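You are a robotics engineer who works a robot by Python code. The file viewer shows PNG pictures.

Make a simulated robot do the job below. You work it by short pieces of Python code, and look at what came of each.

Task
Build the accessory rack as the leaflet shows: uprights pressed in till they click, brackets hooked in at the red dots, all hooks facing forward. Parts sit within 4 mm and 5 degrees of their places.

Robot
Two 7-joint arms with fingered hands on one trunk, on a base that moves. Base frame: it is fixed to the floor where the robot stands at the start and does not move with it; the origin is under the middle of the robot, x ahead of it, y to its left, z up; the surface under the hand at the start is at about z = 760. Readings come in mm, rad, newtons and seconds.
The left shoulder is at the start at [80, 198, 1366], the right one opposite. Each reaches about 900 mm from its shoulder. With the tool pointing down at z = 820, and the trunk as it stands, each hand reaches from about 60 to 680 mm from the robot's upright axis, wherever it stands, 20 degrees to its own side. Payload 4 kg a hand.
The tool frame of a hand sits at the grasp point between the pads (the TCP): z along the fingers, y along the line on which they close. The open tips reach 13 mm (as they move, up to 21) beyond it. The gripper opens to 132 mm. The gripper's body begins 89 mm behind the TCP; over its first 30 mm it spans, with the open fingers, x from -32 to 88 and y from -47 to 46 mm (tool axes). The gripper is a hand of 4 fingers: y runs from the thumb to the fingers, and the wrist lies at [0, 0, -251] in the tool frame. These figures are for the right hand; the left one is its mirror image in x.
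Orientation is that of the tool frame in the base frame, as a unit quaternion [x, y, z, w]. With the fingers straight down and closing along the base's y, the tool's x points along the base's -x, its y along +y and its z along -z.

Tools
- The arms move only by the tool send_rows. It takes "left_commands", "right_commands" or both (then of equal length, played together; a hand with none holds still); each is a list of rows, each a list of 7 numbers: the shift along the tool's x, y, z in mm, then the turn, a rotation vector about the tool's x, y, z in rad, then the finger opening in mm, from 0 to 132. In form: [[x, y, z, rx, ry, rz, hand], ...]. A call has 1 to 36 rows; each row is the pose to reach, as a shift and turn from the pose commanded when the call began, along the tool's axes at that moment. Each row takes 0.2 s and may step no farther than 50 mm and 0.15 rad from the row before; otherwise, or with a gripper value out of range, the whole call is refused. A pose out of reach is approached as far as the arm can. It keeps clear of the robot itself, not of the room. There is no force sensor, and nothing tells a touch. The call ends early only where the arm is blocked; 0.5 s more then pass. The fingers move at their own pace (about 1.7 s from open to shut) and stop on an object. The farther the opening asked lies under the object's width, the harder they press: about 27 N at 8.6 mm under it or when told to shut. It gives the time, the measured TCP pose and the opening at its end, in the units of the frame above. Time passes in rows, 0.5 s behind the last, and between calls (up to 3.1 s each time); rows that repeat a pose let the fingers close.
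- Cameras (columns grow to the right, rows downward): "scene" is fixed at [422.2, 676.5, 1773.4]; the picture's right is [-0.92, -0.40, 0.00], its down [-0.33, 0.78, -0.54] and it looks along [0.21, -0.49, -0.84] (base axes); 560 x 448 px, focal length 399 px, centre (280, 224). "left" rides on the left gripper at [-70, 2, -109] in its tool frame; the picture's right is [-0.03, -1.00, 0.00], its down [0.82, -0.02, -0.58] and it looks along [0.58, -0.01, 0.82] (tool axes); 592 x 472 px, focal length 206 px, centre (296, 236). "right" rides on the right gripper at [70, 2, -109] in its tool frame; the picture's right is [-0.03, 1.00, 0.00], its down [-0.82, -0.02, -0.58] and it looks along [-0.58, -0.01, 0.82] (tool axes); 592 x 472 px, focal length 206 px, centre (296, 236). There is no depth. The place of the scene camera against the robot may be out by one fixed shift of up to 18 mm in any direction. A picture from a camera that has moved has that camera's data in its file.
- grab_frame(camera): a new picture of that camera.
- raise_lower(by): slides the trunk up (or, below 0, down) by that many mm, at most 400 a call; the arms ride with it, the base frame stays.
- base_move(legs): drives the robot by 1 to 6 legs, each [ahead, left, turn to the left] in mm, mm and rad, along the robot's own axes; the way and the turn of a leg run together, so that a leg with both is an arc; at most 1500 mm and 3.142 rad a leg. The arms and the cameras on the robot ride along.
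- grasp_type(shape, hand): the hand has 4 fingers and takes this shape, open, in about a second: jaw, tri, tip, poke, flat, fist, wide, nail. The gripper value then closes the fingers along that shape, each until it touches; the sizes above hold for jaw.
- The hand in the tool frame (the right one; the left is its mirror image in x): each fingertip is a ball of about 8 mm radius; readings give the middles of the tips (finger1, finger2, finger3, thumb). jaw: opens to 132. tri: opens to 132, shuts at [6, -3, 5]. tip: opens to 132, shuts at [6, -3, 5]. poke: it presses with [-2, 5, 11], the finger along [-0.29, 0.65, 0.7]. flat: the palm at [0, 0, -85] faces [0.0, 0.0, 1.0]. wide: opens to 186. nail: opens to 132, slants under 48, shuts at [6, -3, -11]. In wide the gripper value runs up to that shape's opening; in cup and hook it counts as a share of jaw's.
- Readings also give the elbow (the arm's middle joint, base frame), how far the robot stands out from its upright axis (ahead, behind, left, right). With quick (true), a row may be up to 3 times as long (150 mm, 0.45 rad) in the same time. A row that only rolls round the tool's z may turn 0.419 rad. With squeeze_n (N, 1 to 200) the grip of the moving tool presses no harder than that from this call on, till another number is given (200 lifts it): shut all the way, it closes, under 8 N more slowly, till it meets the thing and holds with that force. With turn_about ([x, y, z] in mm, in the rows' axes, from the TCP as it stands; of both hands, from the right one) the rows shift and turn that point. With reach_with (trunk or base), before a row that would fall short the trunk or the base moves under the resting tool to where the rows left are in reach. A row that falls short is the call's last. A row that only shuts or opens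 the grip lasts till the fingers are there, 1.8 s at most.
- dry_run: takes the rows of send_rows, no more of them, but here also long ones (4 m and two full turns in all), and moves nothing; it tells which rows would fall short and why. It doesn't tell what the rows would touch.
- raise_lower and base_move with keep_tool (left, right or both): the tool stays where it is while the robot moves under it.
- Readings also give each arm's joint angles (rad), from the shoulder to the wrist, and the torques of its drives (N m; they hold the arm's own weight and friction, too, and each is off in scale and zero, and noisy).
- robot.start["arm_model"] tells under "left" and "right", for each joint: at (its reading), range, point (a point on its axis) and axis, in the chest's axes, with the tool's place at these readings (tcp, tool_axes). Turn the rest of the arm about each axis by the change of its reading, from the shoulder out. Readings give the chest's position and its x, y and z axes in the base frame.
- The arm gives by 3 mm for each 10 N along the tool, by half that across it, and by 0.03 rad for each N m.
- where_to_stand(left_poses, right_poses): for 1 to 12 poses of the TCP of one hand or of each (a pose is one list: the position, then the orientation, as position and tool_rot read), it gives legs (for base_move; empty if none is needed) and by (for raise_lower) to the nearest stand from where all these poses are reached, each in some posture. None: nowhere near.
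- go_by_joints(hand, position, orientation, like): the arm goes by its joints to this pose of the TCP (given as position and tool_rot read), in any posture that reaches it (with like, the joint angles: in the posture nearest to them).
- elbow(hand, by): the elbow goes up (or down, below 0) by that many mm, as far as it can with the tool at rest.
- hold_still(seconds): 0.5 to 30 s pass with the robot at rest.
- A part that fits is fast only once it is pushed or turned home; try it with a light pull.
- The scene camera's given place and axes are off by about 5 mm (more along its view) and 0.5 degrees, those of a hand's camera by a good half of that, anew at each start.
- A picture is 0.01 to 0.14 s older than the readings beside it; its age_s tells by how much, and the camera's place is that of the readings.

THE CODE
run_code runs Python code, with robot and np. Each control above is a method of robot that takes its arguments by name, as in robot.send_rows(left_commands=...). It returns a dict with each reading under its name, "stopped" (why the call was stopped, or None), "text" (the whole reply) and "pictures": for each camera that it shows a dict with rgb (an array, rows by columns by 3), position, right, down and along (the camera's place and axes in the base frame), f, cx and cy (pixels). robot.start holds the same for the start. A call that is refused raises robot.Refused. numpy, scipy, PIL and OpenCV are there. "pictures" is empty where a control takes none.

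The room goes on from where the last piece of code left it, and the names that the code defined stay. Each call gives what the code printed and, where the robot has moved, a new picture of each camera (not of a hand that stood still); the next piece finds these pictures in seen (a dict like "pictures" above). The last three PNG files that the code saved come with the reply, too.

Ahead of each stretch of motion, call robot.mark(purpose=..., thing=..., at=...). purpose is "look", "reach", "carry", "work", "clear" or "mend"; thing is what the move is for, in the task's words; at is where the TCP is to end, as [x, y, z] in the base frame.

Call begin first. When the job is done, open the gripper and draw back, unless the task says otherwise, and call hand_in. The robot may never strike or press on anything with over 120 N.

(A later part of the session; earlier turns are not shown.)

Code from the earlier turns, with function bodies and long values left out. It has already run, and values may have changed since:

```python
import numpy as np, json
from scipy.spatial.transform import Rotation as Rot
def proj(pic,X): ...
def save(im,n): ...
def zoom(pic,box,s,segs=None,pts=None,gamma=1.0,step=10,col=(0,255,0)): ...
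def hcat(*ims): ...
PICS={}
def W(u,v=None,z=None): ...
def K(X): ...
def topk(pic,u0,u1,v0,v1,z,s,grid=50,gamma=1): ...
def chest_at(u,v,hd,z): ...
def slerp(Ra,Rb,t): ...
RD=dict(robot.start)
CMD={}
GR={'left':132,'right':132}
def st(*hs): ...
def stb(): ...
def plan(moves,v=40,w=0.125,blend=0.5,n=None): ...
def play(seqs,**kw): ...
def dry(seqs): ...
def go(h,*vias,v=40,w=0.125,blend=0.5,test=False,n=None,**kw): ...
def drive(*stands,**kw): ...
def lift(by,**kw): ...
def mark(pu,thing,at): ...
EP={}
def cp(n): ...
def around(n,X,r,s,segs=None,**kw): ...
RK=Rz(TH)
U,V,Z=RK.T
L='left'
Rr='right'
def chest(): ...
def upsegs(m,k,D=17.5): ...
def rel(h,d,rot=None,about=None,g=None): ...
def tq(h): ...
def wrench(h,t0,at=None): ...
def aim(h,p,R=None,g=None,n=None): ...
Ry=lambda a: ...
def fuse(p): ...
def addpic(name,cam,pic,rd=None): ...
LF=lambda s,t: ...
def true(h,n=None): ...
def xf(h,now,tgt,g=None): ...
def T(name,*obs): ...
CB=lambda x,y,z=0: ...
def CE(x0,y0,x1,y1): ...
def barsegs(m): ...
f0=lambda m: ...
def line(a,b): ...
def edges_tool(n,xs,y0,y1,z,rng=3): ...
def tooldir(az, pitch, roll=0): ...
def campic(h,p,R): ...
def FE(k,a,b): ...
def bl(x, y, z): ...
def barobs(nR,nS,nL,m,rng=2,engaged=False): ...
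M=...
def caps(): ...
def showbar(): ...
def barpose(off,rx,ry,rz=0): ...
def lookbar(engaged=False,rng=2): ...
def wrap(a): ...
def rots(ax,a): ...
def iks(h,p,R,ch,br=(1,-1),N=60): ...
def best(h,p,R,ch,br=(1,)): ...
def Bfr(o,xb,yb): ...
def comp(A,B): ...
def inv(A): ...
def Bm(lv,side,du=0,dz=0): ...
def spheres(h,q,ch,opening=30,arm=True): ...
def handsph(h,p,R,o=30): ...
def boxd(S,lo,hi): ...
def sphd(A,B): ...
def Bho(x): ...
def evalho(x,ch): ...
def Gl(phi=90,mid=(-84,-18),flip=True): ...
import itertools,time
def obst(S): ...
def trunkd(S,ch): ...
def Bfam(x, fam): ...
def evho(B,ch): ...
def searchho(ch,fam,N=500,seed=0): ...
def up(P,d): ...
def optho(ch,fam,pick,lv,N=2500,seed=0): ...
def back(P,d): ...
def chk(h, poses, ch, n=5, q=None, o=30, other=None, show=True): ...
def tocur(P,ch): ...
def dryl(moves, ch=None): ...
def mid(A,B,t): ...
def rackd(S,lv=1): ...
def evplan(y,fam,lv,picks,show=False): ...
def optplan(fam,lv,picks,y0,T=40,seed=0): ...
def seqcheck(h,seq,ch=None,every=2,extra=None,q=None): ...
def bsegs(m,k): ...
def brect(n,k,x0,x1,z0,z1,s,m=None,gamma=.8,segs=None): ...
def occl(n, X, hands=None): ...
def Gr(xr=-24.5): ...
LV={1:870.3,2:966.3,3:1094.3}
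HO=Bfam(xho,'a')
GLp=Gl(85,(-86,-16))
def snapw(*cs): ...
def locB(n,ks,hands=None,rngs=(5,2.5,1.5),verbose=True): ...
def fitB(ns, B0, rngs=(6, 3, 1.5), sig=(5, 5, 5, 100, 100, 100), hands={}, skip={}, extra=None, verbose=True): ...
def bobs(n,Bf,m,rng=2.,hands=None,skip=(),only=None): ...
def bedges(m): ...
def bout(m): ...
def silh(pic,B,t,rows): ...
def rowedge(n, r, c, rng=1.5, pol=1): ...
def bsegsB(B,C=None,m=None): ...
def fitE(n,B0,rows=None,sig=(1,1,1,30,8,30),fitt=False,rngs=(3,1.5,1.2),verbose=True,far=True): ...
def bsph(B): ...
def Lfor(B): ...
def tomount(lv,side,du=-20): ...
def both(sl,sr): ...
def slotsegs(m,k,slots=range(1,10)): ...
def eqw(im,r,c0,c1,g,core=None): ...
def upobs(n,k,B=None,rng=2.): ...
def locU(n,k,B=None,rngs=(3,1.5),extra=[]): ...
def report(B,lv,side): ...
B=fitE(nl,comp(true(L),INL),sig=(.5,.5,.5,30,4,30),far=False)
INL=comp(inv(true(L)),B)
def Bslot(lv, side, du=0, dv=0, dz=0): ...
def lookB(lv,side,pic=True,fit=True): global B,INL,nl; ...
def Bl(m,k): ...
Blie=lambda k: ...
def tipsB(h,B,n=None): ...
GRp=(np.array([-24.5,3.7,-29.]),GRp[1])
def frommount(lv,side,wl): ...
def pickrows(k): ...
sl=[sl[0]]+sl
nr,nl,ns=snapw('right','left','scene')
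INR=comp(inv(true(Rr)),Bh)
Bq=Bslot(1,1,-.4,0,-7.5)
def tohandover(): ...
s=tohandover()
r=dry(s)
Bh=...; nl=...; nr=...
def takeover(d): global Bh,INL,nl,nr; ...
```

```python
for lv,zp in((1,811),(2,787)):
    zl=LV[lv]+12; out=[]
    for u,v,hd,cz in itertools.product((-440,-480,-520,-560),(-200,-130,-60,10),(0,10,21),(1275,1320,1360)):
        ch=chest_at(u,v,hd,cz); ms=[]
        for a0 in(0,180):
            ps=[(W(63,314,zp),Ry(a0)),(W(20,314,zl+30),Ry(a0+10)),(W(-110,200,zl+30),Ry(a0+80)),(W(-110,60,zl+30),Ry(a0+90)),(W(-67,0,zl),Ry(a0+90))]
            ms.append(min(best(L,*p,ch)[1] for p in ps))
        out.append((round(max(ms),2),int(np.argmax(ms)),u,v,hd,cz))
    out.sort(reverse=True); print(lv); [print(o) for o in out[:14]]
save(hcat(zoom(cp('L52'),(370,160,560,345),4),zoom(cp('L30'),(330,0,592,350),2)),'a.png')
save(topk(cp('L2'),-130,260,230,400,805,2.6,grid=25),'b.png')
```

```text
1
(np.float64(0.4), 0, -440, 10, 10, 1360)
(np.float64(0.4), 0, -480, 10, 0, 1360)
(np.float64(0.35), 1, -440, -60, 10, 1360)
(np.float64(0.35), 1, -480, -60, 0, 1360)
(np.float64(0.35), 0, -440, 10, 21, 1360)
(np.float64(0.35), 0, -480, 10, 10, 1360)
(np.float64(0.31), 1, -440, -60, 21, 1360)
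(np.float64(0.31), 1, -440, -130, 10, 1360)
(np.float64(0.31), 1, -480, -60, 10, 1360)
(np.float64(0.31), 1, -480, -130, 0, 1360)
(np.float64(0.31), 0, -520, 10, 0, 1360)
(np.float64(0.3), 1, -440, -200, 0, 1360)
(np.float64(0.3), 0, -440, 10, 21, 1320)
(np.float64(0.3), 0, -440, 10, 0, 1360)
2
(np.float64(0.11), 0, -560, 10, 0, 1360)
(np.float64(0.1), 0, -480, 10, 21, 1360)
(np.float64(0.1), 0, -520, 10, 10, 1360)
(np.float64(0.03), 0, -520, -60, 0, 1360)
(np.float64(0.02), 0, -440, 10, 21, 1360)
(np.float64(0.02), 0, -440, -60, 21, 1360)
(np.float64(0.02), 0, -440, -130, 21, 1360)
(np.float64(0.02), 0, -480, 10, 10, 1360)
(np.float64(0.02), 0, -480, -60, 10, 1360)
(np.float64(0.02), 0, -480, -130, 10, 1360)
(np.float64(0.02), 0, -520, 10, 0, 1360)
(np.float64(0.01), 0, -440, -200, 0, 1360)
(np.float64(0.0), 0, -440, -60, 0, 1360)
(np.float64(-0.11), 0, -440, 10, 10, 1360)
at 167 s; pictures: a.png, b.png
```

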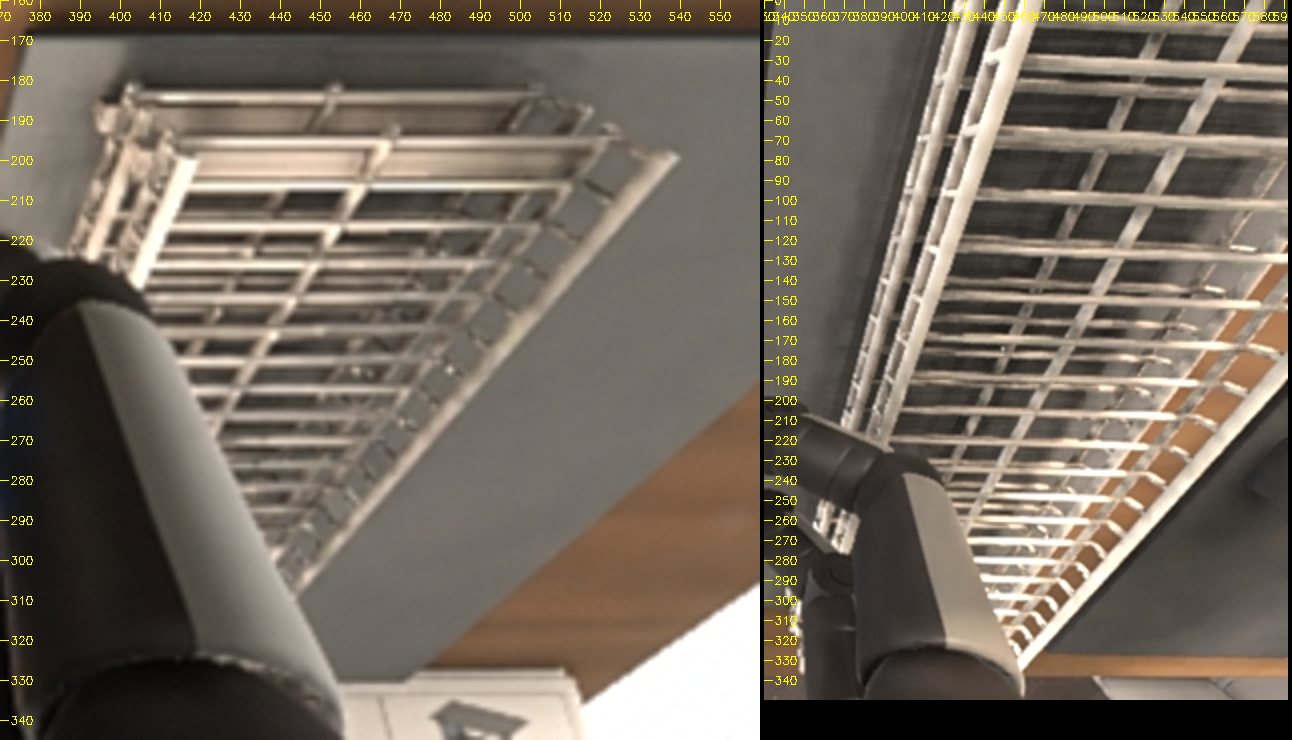

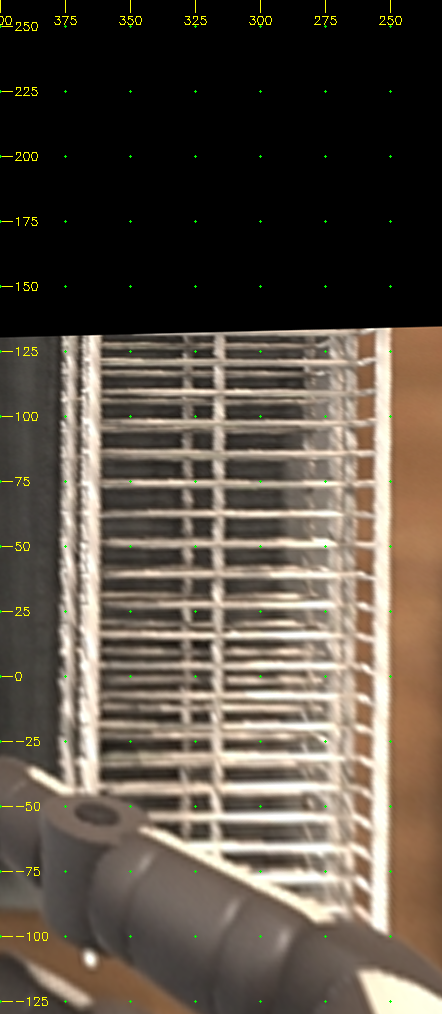

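```python
C1=(-480,-30,0); chC=chest_at(*C1,1360); out=[]
for u,v,z,az,pt,rl in itertools.product((-180,-140,-100),(-380,-330,-280),(930,970,1010),(20,40,60),(25,40,55),(0,)):
    P=(W(u,v,z),tooldir(az,pt,rl)); q,m=best(Rr,*P,chC)
    if m>.25:
        c=campic(Rr,*P); uv=proj(c,np.array([W(-67,-160,875),W(-130,150,875),W(-10,-150,875)]))
        out.append((round(m,2),u,v,z,az,pt,q.round(1),K(c['position']).round(),uv.round().ravel()))
out.sort(key=lambda o:-o[0]); print(len(out))
for o in out[:400]:
    if o[4]>=40 and o[0]>.3: print(o)
```

```text
31
(np.float64(0.31), -140, -380, 930, 60, 25, array([ 0.9, -0.7,  1.3,  1.2,  2.6,  2.6, -1.2]), array([-196., -474.,  999.]), array([326., 270., 395., 299., 300., 277.]))
at 167 s; pictures: none, as the robot has not moved
```

```python
out=[]
for u,v,z,az,pt,rl in itertools.product((-160,-110,-60,0),(-420,-370,-320),(930,980),(30,50,70,90),(0,15,30,45,60),(0,)):
    P=(W(u,v,z),tooldir(az,pt,rl)); q,m=best(Rr,*P,chC)
    if m>.3:
        c=campic(Rr,*P); uv=proj(c,np.array([W(-67,-160,875),W(-130,150,875),W(-10,-150,875)]))
        if uv[:,1].max()<300 and uv[:,0].max()<570: out.append((round(float(m),2),u,v,z,az,pt,q.round(1),K(c['position']).round(),uv.round().ravel()))
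out.sort(key=lambda o:-o[0]); print(len(out))
for o in out[:40]: print(o)
```

```text
8
(0.4, -160, -320, 930, 30, 15, array([ 0.6, -0.8,  0.8,  1.9,  2.5,  2.4, -0.4]), array([-244., -366., 1017.]), array([365., 274., 524., 299., 344., 291.]))
(0.39, -110, -320, 930, 30, 15, array([ 0.5, -0.6,  0.9,  1.8,  2.5,  2.4, -0.3]), array([-194., -366., 1017.]), array([394., 256., 563., 288., 367., 278.]))
(0.38, 0, -420, 980, 50, 15, array([ 0.6, -0.1,  1.2,  0.9,  2.5,  2.5, -0.8]), array([ -63., -492., 1067.]), array([442., 242., 508., 294., 406., 258.]))
(0.37, 0, -320, 980, 50, 15, array([ 0.4, -0.3,  1.2,  1.1,  2.4,  2.5, -0.6]), array([ -63., -392., 1067.]), array([422., 205., 504., 278., 381., 229.]))
(0.36, -110, -320, 980, 30, 15, array([ 0.5, -0.8,  1.2,  1.6,  2.4,  2.5, -0.3]), array([-194., -366., 1067.]), array([382., 226., 539., 261., 360., 249.]))
(0.36, 0, -370, 980, 50, 15, array([ 0.5, -0.3,  1.3,  1. ,  2.5,  2.4, -0.6]), array([ -63., -442., 1067.]), array([433., 225., 506., 286., 395., 245.]))
(0.31, -60, -320, 980, 50, 15, array([ 0.4, -0.6,  1.3,  1.3,  2.4,  2.5, -0.6]), array([-123., -392., 1067.]), array([376., 226., 468., 287., 344., 246.]))
(0.3, -110, -420, 980, 30, 15, array([ 0.8, -0.6,  1.4,  1.3,  2.4,  2.5, -0.6]), array([-194., -466., 1067.]), array([429., 246., 562., 275., 403., 265.]))
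at 167 s; pictures: none, as the robot has not moved
```

```python
def hidden(h,P,X,o):
    C=campic(h,*P)['position']; S=handsph(h,*P,o)[10:]; d=X-C; l=np.linalg.norm(d); d=d/l; t=np.clip((S[:,:3]-C)@d,0,l); return bool((np.linalg.norm(C+t[:,None]*d-S[:,:3],axis=1)<S[:,3]+1).any())
pts=[W(-127,-160,875),W(-10,-160,875),W(-67,0,880),W(-127,160,875),W(-10,160,875)]; out=[]
for u,v,z,az,pt in itertools.product((-140,-110,-80,-50),(-340,-310,-280),(930,960,990),(40,50,60,70),(5,12,20)):
    P=(W(u,v,z),tooldir(az,pt)); q,m=best(Rr,*P,chC)
    if m>.28:
        c=campic(Rr,*P); uv=proj(c,np.array(pts)); vis=[not hidden(Rr,P,X,132) and w[1]<335 for X,w in zip(pts,uv)]
        out.append((sum(vis),round(float(m),2),u,v,z,az,pt,vis,K(c['position']).round()))
out.sort(key=lambda o:(-o[0],-o[1]))
for o in out[:12]: print(o)
```

```text
(np.int64(5), 0.34, -80, -310, 930, 70, 20, [np.True_, np.True_, np.True_, np.True_, np.True_], array([-117., -406., 1008.]))
(np.int64(5), 0.32, -140, -280, 930, 70, 20, [np.True_, np.True_, np.True_, np.True_, np.True_], array([-177., -376., 1008.]))
(np.int64(5), 0.32, -110, -310, 930, 70, 20, [np.True_, np.True_, np.True_, np.True_, np.True_], array([-147., -406., 1008.]))
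(np.int64(5), 0.32, -110, -280, 930, 70, 20, [np.True_, np.True_, np.True_, np.True_, np.True_], array([-147., -376., 1008.]))
(np.int64(5), 0.32, -50, -280, 960, 70, 20, [np.True_, np.True_, np.True_, np.True_, np.True_], array([ -87., -376., 1038.]))
(np.int64(5), 0.3, -110, -340, 930, 70, 20, [np.True_, np.True_, np.True_, np.True_, np.True_], array([-147., -436., 1008.]))
(np.int64(5), 0.3, -80, -340, 930, 70, 20, [np.True_, np.True_, np.True_, np.True_, np.True_], array([-117., -436., 1008.]))
(np.int64(5), 0.3, -80, -280, 930, 70, 20, [np.True_, np.True_, np.True_, np.True_, np.True_], array([-117., -376., 1008.]))
(np.int64(5), 0.29, -140, -340, 930, 70, 20, [np.True_, np.True_, np.True_, np.True_, np.True_], array([-177., -436., 1008.]))
(np.int64(5), 0.29, -80, -310, 960, 70, 12, [np.True_, np.True_, np.True_, np.True_, np.True_], array([-113., -395., 1052.]))
(np.int64(5), 0.29, -80, -280, 960, 70, 20, [np.True_, np.True_, np.True_, np.True_, np.True_], array([-117., -376., 1038.]))
(np.int64(5), 0.28, -80, -280, 960, 70, 12, [np.True_, np.True_, np.True_, np.True_, np.True_], array([-113., -365., 1052.]))
at 167 s; pictures: none, as the robot has not moved
```

```python
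PARK=(W(-80,-320,945),tooldir(65,17)); tp=tocur(PARK,chC); print(K(tp[0]))
a=CMD[Rr]; pkR=comp(Blie('b5'),GRp)[1]
sl=plan({L:tomount(1,-1,-17)})[L]
sr=plan({Rr:[(a[0]+RK@[0,-20,3],slerp(a[1],pkR,.3),67),(W(190,-490,920),pkR),(*tp,132)]},w=.135)[Rr]
s=both(sl,sr); r=dry(s); seqcheck(L,s[L],extra=bsph(INL),every=2); seqcheck(Rr,s[Rr],every=3)
print([round(sphd(handsph(Rr,*r_[:2],r_[2]),np.vstack([bsph(comp(l_[:2],INL)),handsph(L,*l_[:2],0)]))) for l_,r_ in zip(s[L],s[Rr])])
```

```text
[  53.09 -514.84  861.7 ]
24 rows: every row is in reach
left fingertips at the last pose, as now bent (base frame): [[275.0, -53.0, 857.0], [308.0, -64.0, 860.0], [313.0, -52.0, 860.0], [279.0, -40.0, 858.0]]
right fingertips at the last pose, as now bent (base frame): [[278.0, -449.0, 851.0], [291.0, -417.0, 862.0], [367.0, -452.0, 862.0], [352.0, -483.0, 851.0]]
1 [ 234. -311.  919.] [-0.73  0.05  0.53  1.01  1.84  0.56  1.17] m 0.97 frame 104 low 872
3 [ 168. -309.  925.] [-0.81 -0.14  0.53  1.32  1.94  0.76  0.99] m 0.93 frame 64 low 880
5 [  95. -291.  922.] [-0.89 -0.31  0.59  1.56  1.95  1.13  0.9 ] m 0.84 frame 61 low 883
7 [  24. -272.  918.] [-0.97 -0.41  0.55  1.81  1.9   1.5   0.83] m 0.74 frame 69 low 887
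9 [ -33. -253.  912.] [-0.99 -0.57  0.7   1.88  1.87  1.79  0.82] m 0.59 frame 58 low 885
11 [ -74. -232.  904.] [-0.93 -0.64  0.76  1.96  1.88  2.03  0.77] m 0.52 frame 65 low 881
13 [-101. -211.  894.] [-0.8  -0.63  0.74  2.03  1.92  2.25  0.67] m 0.52 frame 63 low 873
15 [-126. -190.  884.] [-0.61 -0.69  0.84  1.99  1.99  2.41  0.59] m 0.45 frame 38 low 853
17 [-120. -162.  870.] [-0.37 -0.7   1.03  1.75  2.09  2.51  0.5 ] m 0.35 frame 6 low 828
19 [-112. -149.  864.] [-0.28 -0.71  1.16  1.57  2.16  2.5   0.5 ] m 0.36 frame 0 low 817
21 [-112. -149.  864.] [-0.28 -0.71  1.16  1.57  2.16  2.5   0.5 ] m 0.36 frame 0 low 817
23 [-112. -149.  864.] [-0.28 -0.71  1.16  1.57  2.16  2.5   0.5 ] m 0.36 frame 0 low 817
24 [-112. -149.  864.] [-0.28 -0.71  1.16  1.57  2.16  2.5   0.5 ] m 0.36 frame 0 low 817
1 [ 282. -366.  954.] [ 0.03  1.22 -0.01  0.51  2.13  2.43  2.29] m 0.43 frame 201 low 933
4 [ 279. -384.  955.] [0.05 0.93 0.43 0.42 2.11 2.44 1.88] m 0.38 frame 208 low 935
7 [ 252. -418.  945.] [0.1  0.56 0.89 0.39 2.11 2.45 1.43] m 0.36 frame 225 low 927
10 [ 219. -457.  932.] [0.17 0.24 1.15 0.51 2.13 2.48 0.95] m 0.38 frame 255 low 916
13 [ 183. -486.  917.] [ 0.25 -0.02  1.24  0.73  2.15  2.52  0.46] m 0.34 frame 278 low 903
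16 [ 144. -498.  900.] [ 0.31 -0.23  1.21  1.04  2.2   2.57  0.01] m 0.29 frame 273 low 882
19 [ 104. -506.  883.] [ 0.39 -0.48  1.35  1.09  2.4   2.43 -0.32] m 0.30 frame 279 low 864
22 [  64. -513.  866.] [ 0.48 -0.57  1.23  1.29  2.43  2.53 -0.83] m 0.34 frame 307 low 847
24 [  53. -515.  862.] [ 0.5  -0.66  1.35  1.21  2.51  2.45 -0.91] m 0.31 frame 317 low 844
[16, 21, 19, 37, 69, 105, 139, 151, 168, 191, 211, 225, 224, 239, 255, 267, 279, 283, 281, 280, 283, 288, 292, 294]
at 167 s; pictures: scene
```

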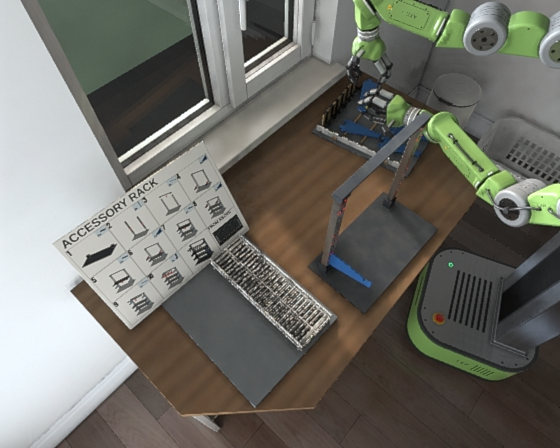

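```python
sl=plan({L:tomount(1,-1,-18.5)},n=22)[L]; s=both(sl,sr)
mark('carry','bracket',s[L][-1][0]); play(s); st()
lookB.prev=None; lookB(1,-1)
```

```text
left at [-113.47 -147.82  864.8 ] -cmd [-0.02  1.34  0.65] rot-cmd [0.01 0.08 0.21] w 0.2 q [-0.28 -0.64  1.06  1.64  2.11  2.57  0.45]
right at [  53.95 -512.64  860.8 ] -cmd [ 0.86  2.2  -0.9 ] rot-cmd [-0.1  -0.1  -0.02] w 131.1 q [ 0.5  -0.71  1.45  1.11  2.57  2.36 -0.86]
L61 shift [ 0.12 -0.95 -0.42] rot [-2.08 -0.24 -0.74] sd [0.93 0.62 0.69 2.21 2.66 2.8 ] rms 1.47 n 14
fitE [0.02 0.43 0.15 4.26 1.6  3.05 3.9 ] sd [0.21 0.05 0.36 3.39 2.47 0.46 0.  ] rms 0.32 rows 145 cross [(array([-125.,  -18.]), np.float64(170.29)), (array([-125.,    8.]), np.float64(193.84))] [ 0.6 -0.3]
hook tips vs slot centres: upper [-6.72 -0.17 -0.01] lower [-6.8  -0.1  -0.01] rot [0.11 0.15 0.29]
at 173 s; pictures: scene, right, left, a.png
```

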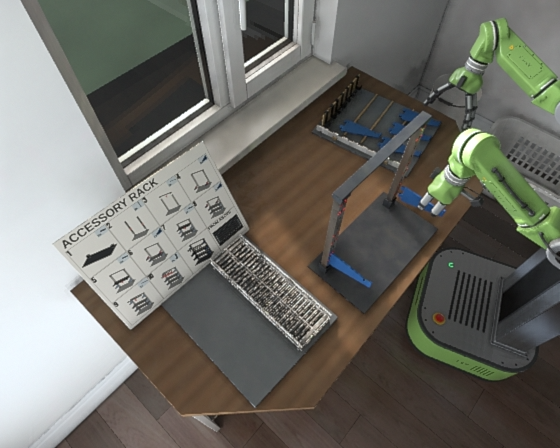

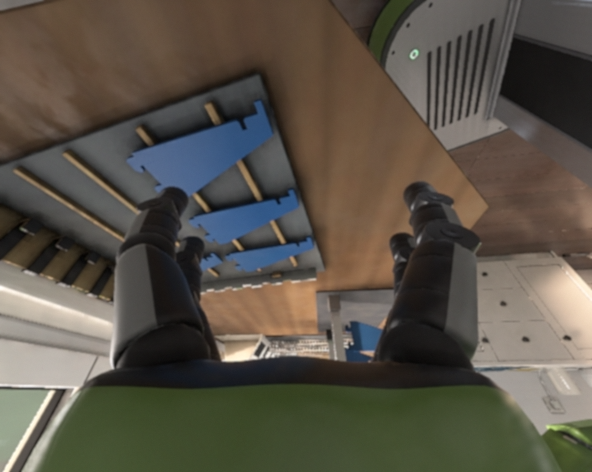

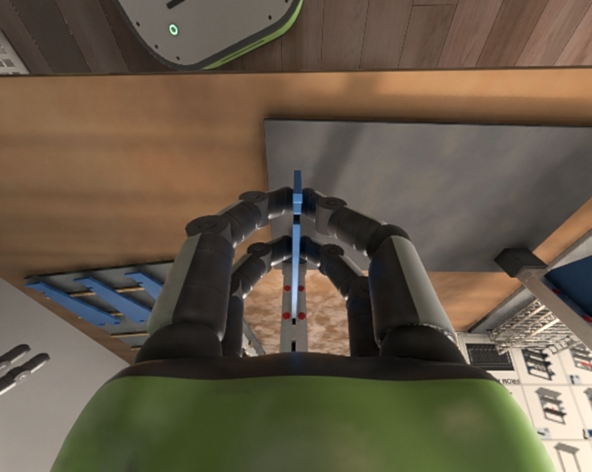

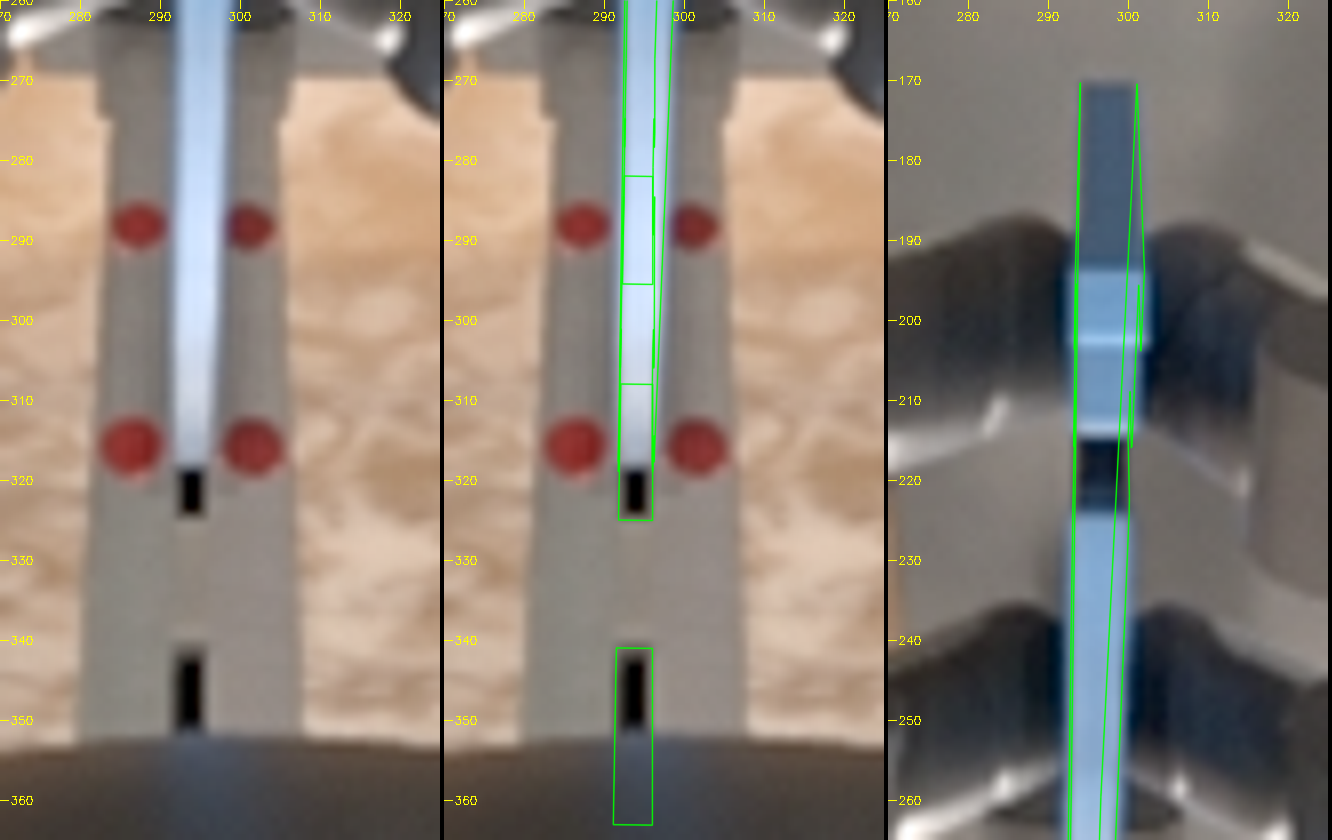

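```python
mark('work','bracket',Lfor(Bslot(1,-1,0,0,-7))[0]); t0=tq(L)
go(L,rel(L,[10.5,.15,-.2]),n=4); st(L); print(wrench(L,t0)); lookB(1,-1)
```

```text
left at [-100.45 -148.5   863.6 ] -cmd [ 2.5   0.51 -0.35] rot-cmd [ 0.03 -0.03  0.21] w 0.2 q [-0.28 -0.6   1.05  1.6   2.1   2.57  0.45]
(array([ 2.44,  0.43, -0.11]), array([-0.27,  0.51, -0.03]))
L62 shift [ 0.26 -0.66 -0.43] rot [-1.1  -0.45 -0.48] sd [0.92 0.6  0.71 2.27 2.68 2.83] rms 1.60 n 12
fitE [-0.1   0.59  0.05 -1.92  0.84  5.71  3.9 ] sd [0.21 0.05 0.36 3.41 2.45 0.49 0.  ] rms 0.37 rows 140 cross [(array([-125.,  -18.]), np.float64(170.23)), (array([-125.,    8.]), np.float64(193.78))] [ 0.4 -0.1]
hook tips vs slot centres: upper [ 5.37 -0.04 -0.53] lower [ 5.33  0.01 -0.53] rot [0.09 0.08 0.68]
at 174 s; pictures: scene, left, a.png
```

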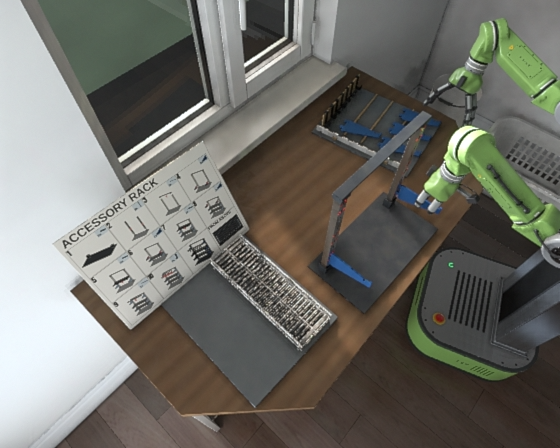

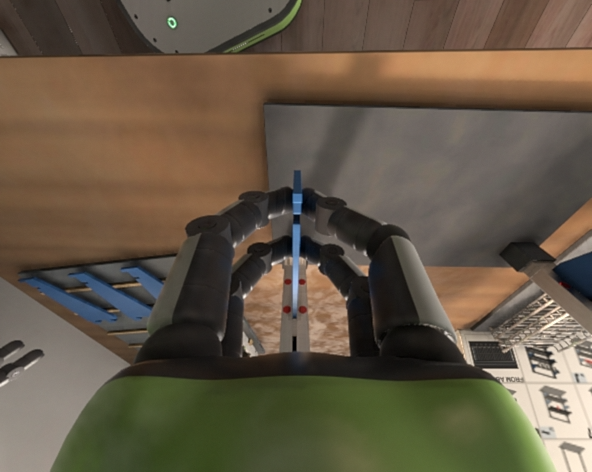

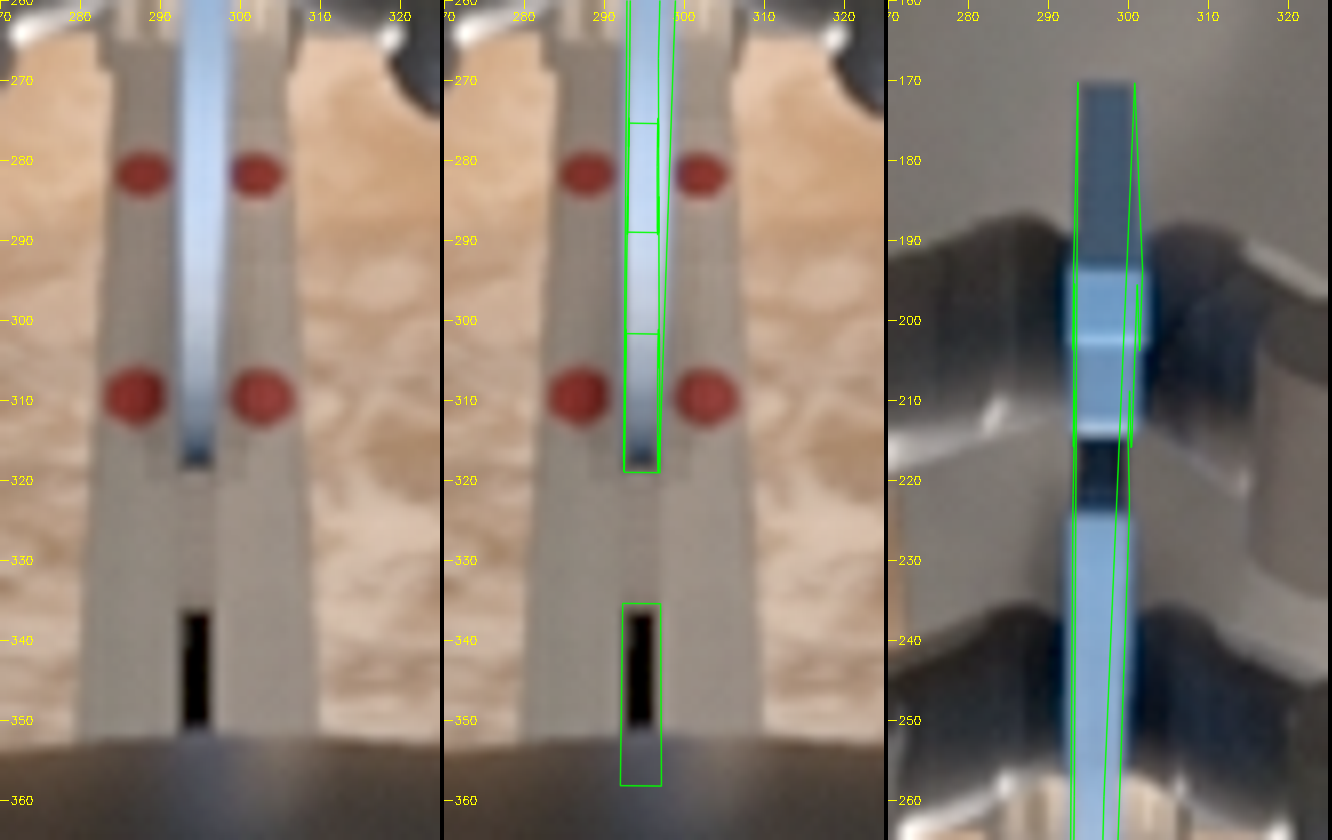

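```python
def seat(o):
    du=11-o[0][0]+2.4; dz=-8.2-o[0][2]-2.
    pts=[[du*.45,0,0],[du*.9,0,0],[du,0,0],[du,0,dz*.2],[du-.4,0,dz*.55],[du-.8,0,dz*.88],[du-1.5,0,dz],[du-2.5,0,dz],[du-6.2,0,dz+.5]]
    play({L:[(*rel(L,d)[:2],0) for d in pts]}); st(L); print(wrench(L,t0))
o=report(B,1,-1); seat(o); lookB(1,-1)
```

```text
hook tips vs slot centres: upper [ 5.37 -0.04 -0.53] lower [ 5.33  0.01 -0.53] rot [0.09 0.08 0.68]
left at [ -93.69 -148.37  855.6 ] -cmd [7.44 0.64 0.82] rot-cmd [ 0.07 -0.26  0.21] w 0.2 q [-0.28 -0.57  1.    1.61  2.14  2.53  0.48]
(array([-10.05,  -1.17,  -0.32]), array([0.26, 0.34, 0.01]))
L63 shift [-0.22 -1.27 -1.14] rot [-0.53  0.07 -0.89] sd [0.86 0.58 0.63 2.27 2.7  2.84] rms 1.53 n 13
fitE [ 0.27 -0.05  0.1  -0.66 -0.34 -1.26  3.9 ] sd [0.22 0.05 0.36 3.26 2.5  0.48 0.  ] rms 0.35 rows 143 cross [(array([-125.,  -18.]), np.float64(171.08)), (array([-125.,    8.]), np.float64(194.22))] [-0.8  0.4]
hook tips vs slot centres: upper [12.65  0.03 -8.43] lower [12.74  0.08 -8.43] rot [ 0.09 -0.16  0.51]
at 176 s; pictures: scene, left, a.png
```

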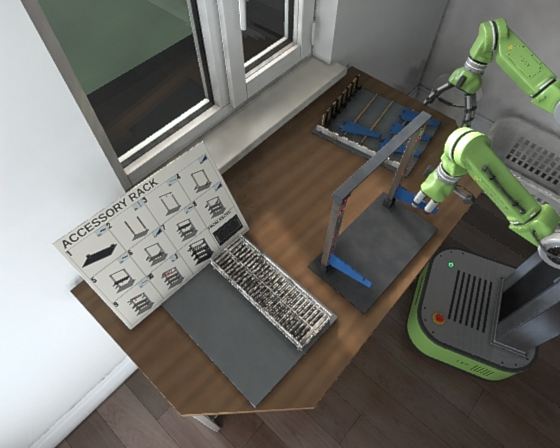

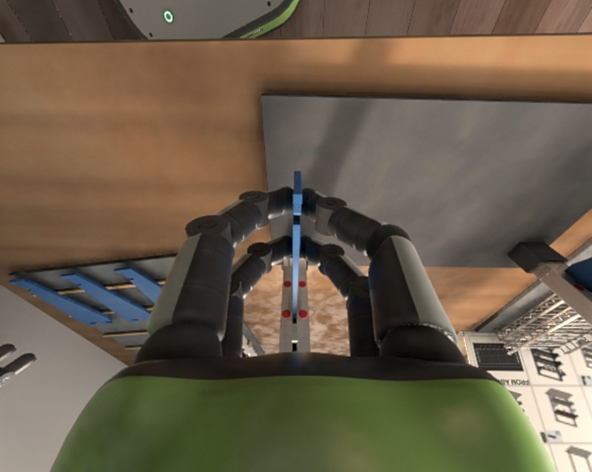

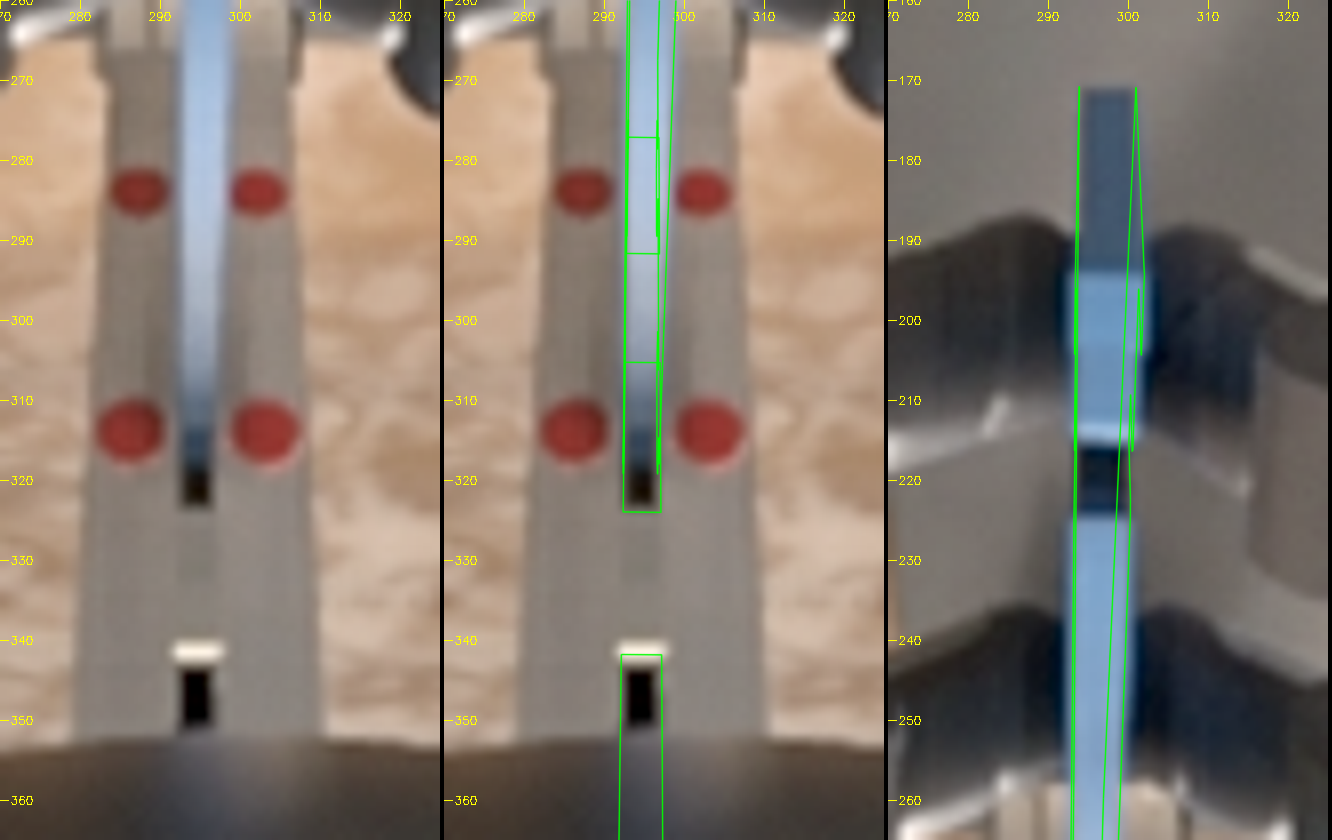

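```python
C1=(-480,-45,0); chC=chest_at(*C1,1360)
tl=tocur((W(-55,300,990),Ry(180)),chC); print(K(tl[0]))
a=CMD[L]; p=a[0]+U*4.5; first=[(p,a[1],24)]*3; CMD[L]=(p,a[1]); GR[L]=24
sl=first+plan({L:[(p+Z*44,a[1],24),(W(-115,-60,907),slerp(a[1],tl[1],.4),24),(*tl,132)]})[L]; CMD[L]=a; GR[L]=0
s={L:sl}; r=dry(s); seqcheck(L,sl,every=1)
print([round(boxd(handsph(L,*r_[:2],r_[2]),[-133,-152,812],[-7,-148,877])) for r_ in sl],[round(boxd(handsph(L,*r_[:2],r_[2]),[-133,148,812],[-7,152,877])) for r_ in sl])
```

```text
[-147.6    89.02  908.6 ]
13 rows: every row is in reach
left fingertips at the last pose, as now bent (base frame): [[324.0, 176.0, 903.0], [360.0, 178.0, 904.0], [360.0, 191.0, 903.0], [324.0, 189.0, 904.0]]
1 [ -97. -149.  855.] [-0.29 -0.71  1.22  1.44  2.25  2.38  0.6 ] m 0.43 frame 43 low 840
2 [ -97. -149.  855.] [-0.29 -0.71  1.22  1.44  2.25  2.38  0.6 ] m 0.43 frame 43 low 840
3 [ -97. -149.  855.] [-0.29 -0.71  1.22  1.44  2.25  2.38  0.6 ] m 0.43 frame 43 low 840
4 [ -97. -149.  869.] [-0.29 -0.67  1.19  1.5   2.16  2.5   0.51] m 0.36 frame 43 low 855
5 [ -98. -144.  893.] [-0.27 -0.77  1.4   1.39  2.16  2.5   0.5 ] m 0.26 frame 44 low 879
6 [-104. -115.  902.] [-0.18 -0.8   1.47  1.35  2.14  2.53  0.43] m 0.19 frame 51 low 888
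7 [-111.  -80.  905.] [-0.06 -0.79  1.49  1.32  2.12  2.56  0.35] m 0.17 frame 64 low 891
8 [-118.  -45.  907.] [ 0.05 -0.76  1.5   1.28  2.1   2.6   0.27] m 0.15 frame 68 low 893
9 [-126.   -9.  908.] [ 0.15 -0.7   1.5   1.22  2.07  2.63  0.19] m 0.16 frame 73 low 894
10 [-134.   26.  908.] [ 0.25 -0.63  1.48  1.17  2.04  2.66  0.12] m 0.18 frame 77 low 894
11 [-141.   61.  908.] [ 0.34 -0.53  1.44  1.11  2.    2.69  0.05] m 0.17 frame 81 low 895
12 [-146.   82.  909.] [ 0.38 -0.47  1.41  1.07  1.98  2.71  0.01] m 0.15 frame 84 low 895
13 [-148.   89.  909.] [ 0.4  -0.44  1.4   1.06  1.97  2.72  0.  ] m 0.14 frame 85 low 896
[9, 9, 9, 9, 7, 14, 39, 29, 59, 93, 128, 149, 156] [238, 238, 238, 239, 239, 213, 180, 111, 77, 45, 24, 27, 30]
at 176 s; pictures: scene
```

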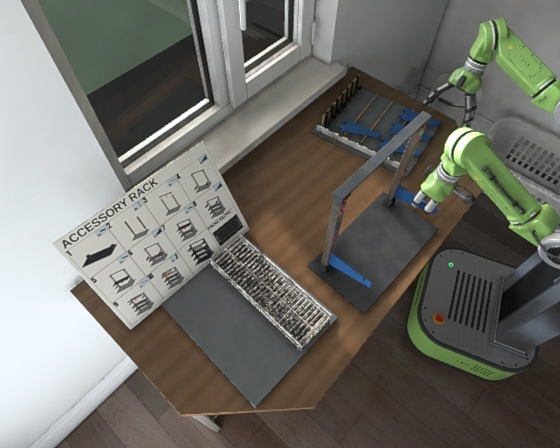

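```python
mark('clear','bracket',tl[0]); play(s); st(L)
mark('reach','shelf',W(-55,300,990)); lift(1360-chest()[0][2]); drive(C1); stb(); st()
nl,nr,ns=snapw('left','right','scene')
sg=sum([bsegsB(Bslot(1,sd,-.3,0,-7.5)) for sd in(1,-1)],[])+upsegs(M,'r')+upsegs(M,'q')
save(zoom(cp(nr),(180,130,440,350),4,sg),'a.png'); save(zoom(cp(nl),(170,120,420,350),4,sg),'b.png')
```

```text
left at [-145.09   91.54  906.7 ] -cmd [ 2.51  2.52 -1.9 ] rot-cmd [-0.21 -0.08 -0.29] w 131.5 q [ 0.4  -0.41  1.36  1.07  1.96  2.74 -0.02]
base [-480.19  -45.89] hd -0.1 chest z 1354.3 t 183.8 {'left': 'L63', 'right': 'R26', 'scene': 'S22'}
left at [-48.41 299.87 989.1 ] -cmd [0. 0. 0.] rot-cmd [0. 0. 0.] w 131.5 q [ 0.4  -0.46  1.49  0.97  2.04  2.65  0.06]
right at [ -74.71 -336.13  943.3 ] -cmd [0. 0. 0.] rot-cmd [0. 0. 0.] w 131.1 q [ 0.5  -0.69  1.43  1.16  2.53  2.42 -0.89]
at 184 s; pictures: scene, right, left, a.png, b.png
```

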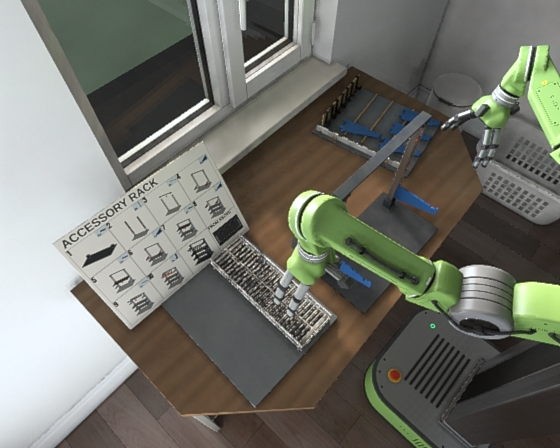

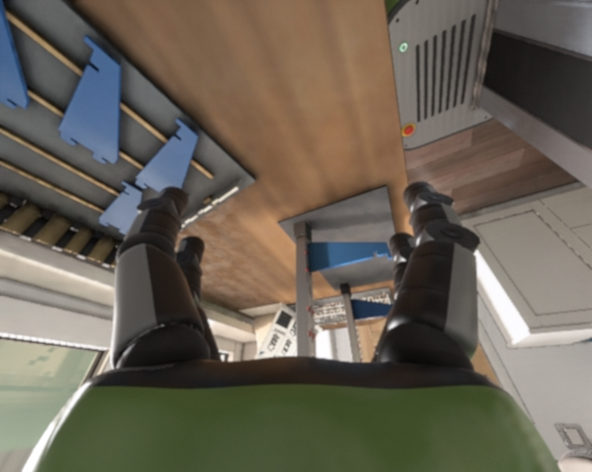

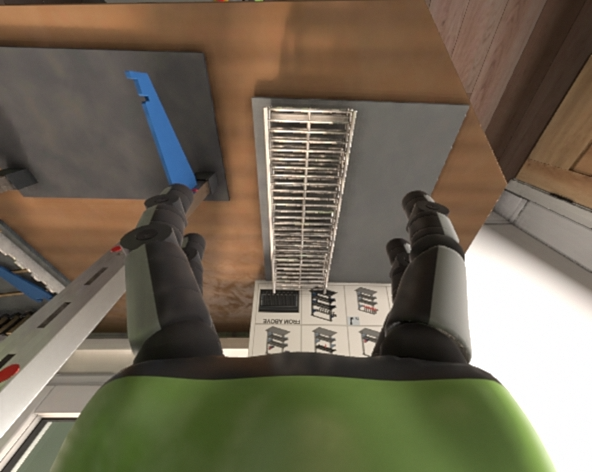

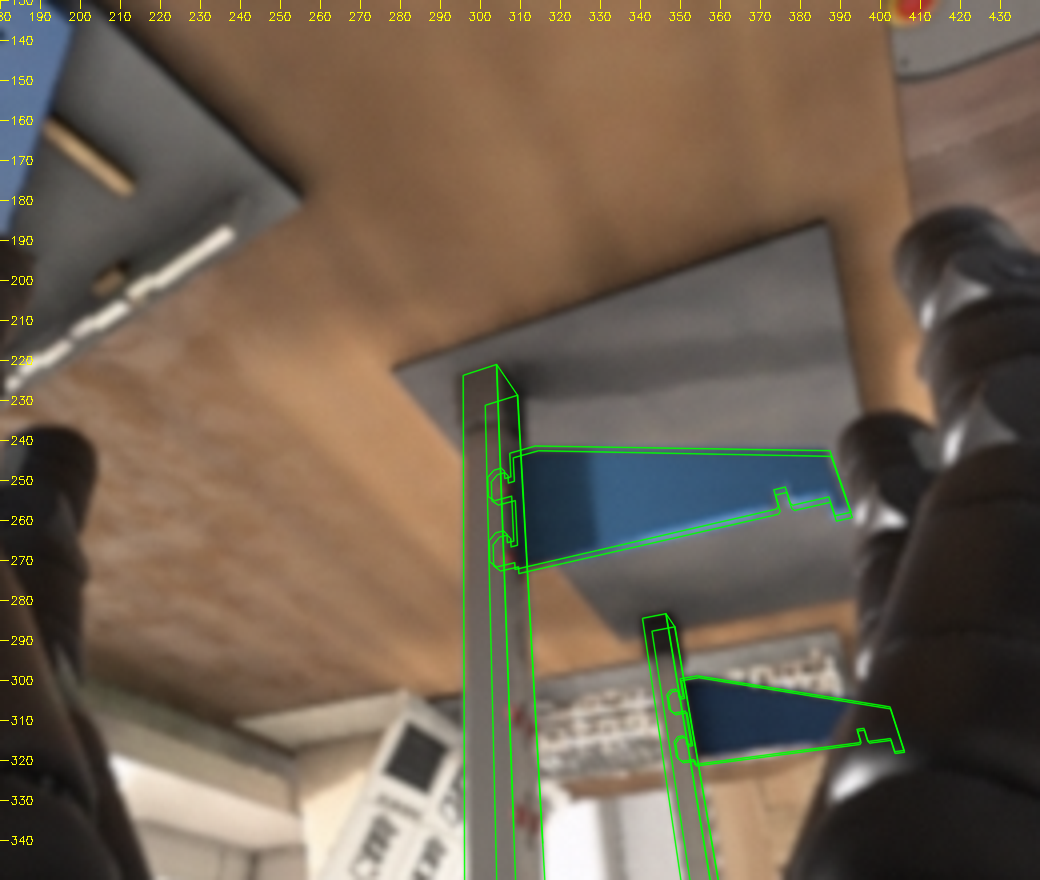

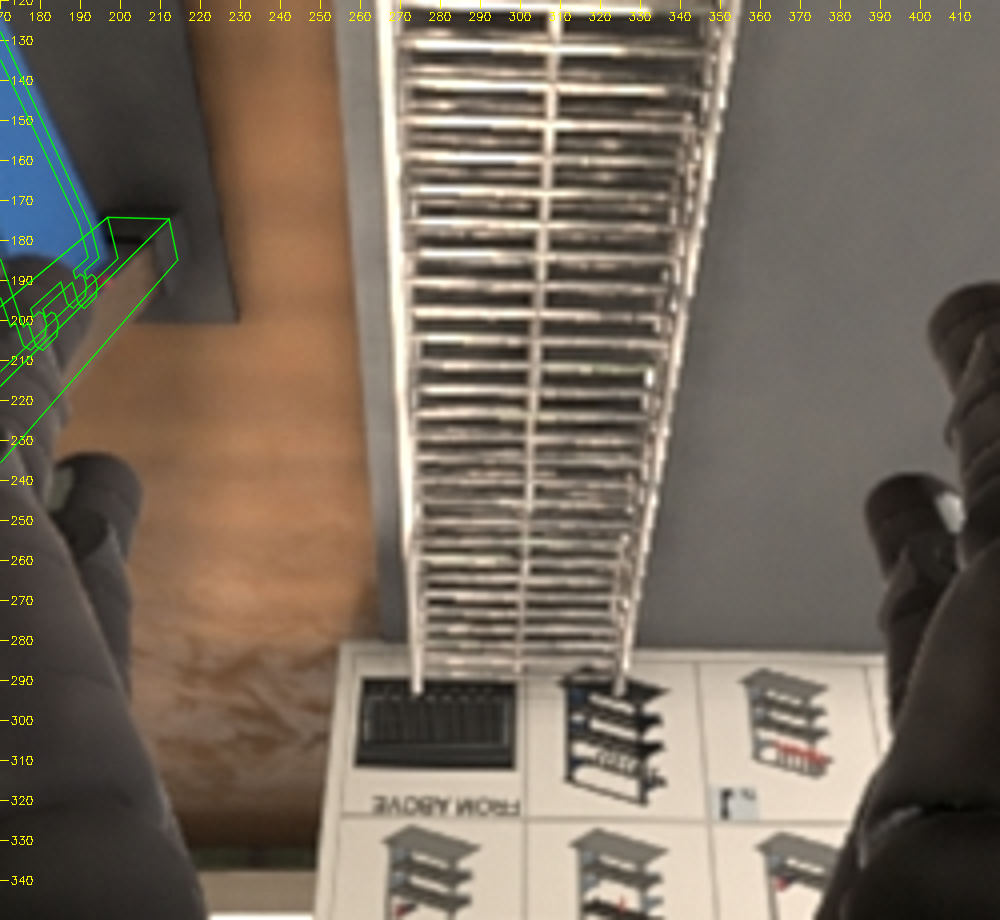

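```python
save(zoom(cp('L56'),(390,150,570,260),7,gamma=1.0),'a.png')
save(hcat(zoom(cp(nl),(250,95,370,160),7),),'b.png')
for n in sorted([k for k in PICS if k[0]=='L'],key=lambda s:int(s[1:])):
    p=cp(n); q=proj(p,np.array([W(-104,314,805),W(230,314,805)])); d=(np.array([W(-104,314,805),W(230,314,805)])-p['position'])@p['along']
    v=[(0<a[0]<592 and 0<a[1]<345 and b>0) for a,b in zip(q,d)]
    if any(v): print(n,K(p['position']).round(),v,d.round(),end=' | ')
```

```text
L0 [  59.   61. 1076.] [np.True_, np.False_] [254.  77.] | L1 [ -35.  117. 1076.] [np.True_, np.False_] [259.  68.] | L2 [  67.  462. 1054.] [np.True_, np.False_] [305. 113.] | L3 [ 67. 463. 978.] [np.True_, np.False_] [243.  51.] | L4 [ 69. 519. 920.] [np.True_, np.False_] [195.   5.] | L5 [ 68. 523. 896.] [np.True_, np.False_] [177. -12.] | L6 [ 68. 523. 917.] [np.True_, np.False_] [194.   3.] | L7 [-114. -146.  991.] [np.False_, np.True_] [108. 383.] | L8 [-118. -141.  976.] [np.False_, np.True_] [103. 379.] | L9 [-137. -158.  963.] [np.False_, np.True_] [117. 408.] | L10 [-127. -150.  966.] [np.False_, np.True_] [107. 391.] | L11 [-117. -143.  955.] [np.False_, np.True_] [ 88. 362.] | L12 [-120. -143.  943.] [np.False_, np.True_] [ 81. 358.] | L13 [-120. -143.  942.] [np.False_, np.True_] [ 80. 357.] | L14 [-117. -144.  945.] [np.False_, np.True_] [ 85. 361.] | L15 [ 68. 467. 921.] [np.True_, np.False_] [195.   5.] | L16 [ 69. 481. 894.] [np.True_, np.False_] [169. -23.] | L17 [-133.  143.  974.] [np.False_, np.True_] [116. 405.] | L18 [ 73. 478. 914.] [np.True_, np.False_] [189.  -1.] | L20 [ 72. 481. 912.] [np.True_, np.False_] [188.  -5.] | L21 [-133.  143.  977.] [np.False_, np.True_] [112. 404.] | L22 [-126.  146.  970.] [np.False_, np.True_] [107. 391.] | L23 [-116.  154.  947.] [np.False_,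 np.True_] [ 88. 364.] | L24 [-118.  154.  955.] [np.False_, np.True_] [ 94. 369.] | L25 [-116.  154.  946.] [np.False_, np.True_] [ 88. 364.] | L26 [-115.  154.  950.] [np.False_, np.True_] [ 91. 363.] | L27 [ 95. 424. 919.] [np.True_, np.False_] [208.  19.] | L30 [ 99. 428. 926.] [np.True_, np.False_] [217.  25.] | L34 [119. 448. 926.] [np.True_, np.False_] [226.  33.] | L35 [  16.  473. 1273.] [np.True_, np.True_] [473. 480.] | L52 [-196.  147.  971.] [np.True_, np.False_] [189. 402.] | L53 [-191.  151.  974.] [np.True_, np.False_] [184. 399.] | L54 [-183.  150.  974.] [np.True_, np.True_] [180. 394.] | L55 [-177.  151.  973.] [np.True_, np.True_] [175. 390.] | L56 [-177.  151.  965.] [np.True_, np.False_] [169. 384.] | L57 [-179.  150.  963.] [np.True_, np.False_] [168. 384.] | L64 [-121.  296. 1101.] [np.True_, np.True_] [253. 444.] |
at 184 s; pictures: a.png, b.png
```

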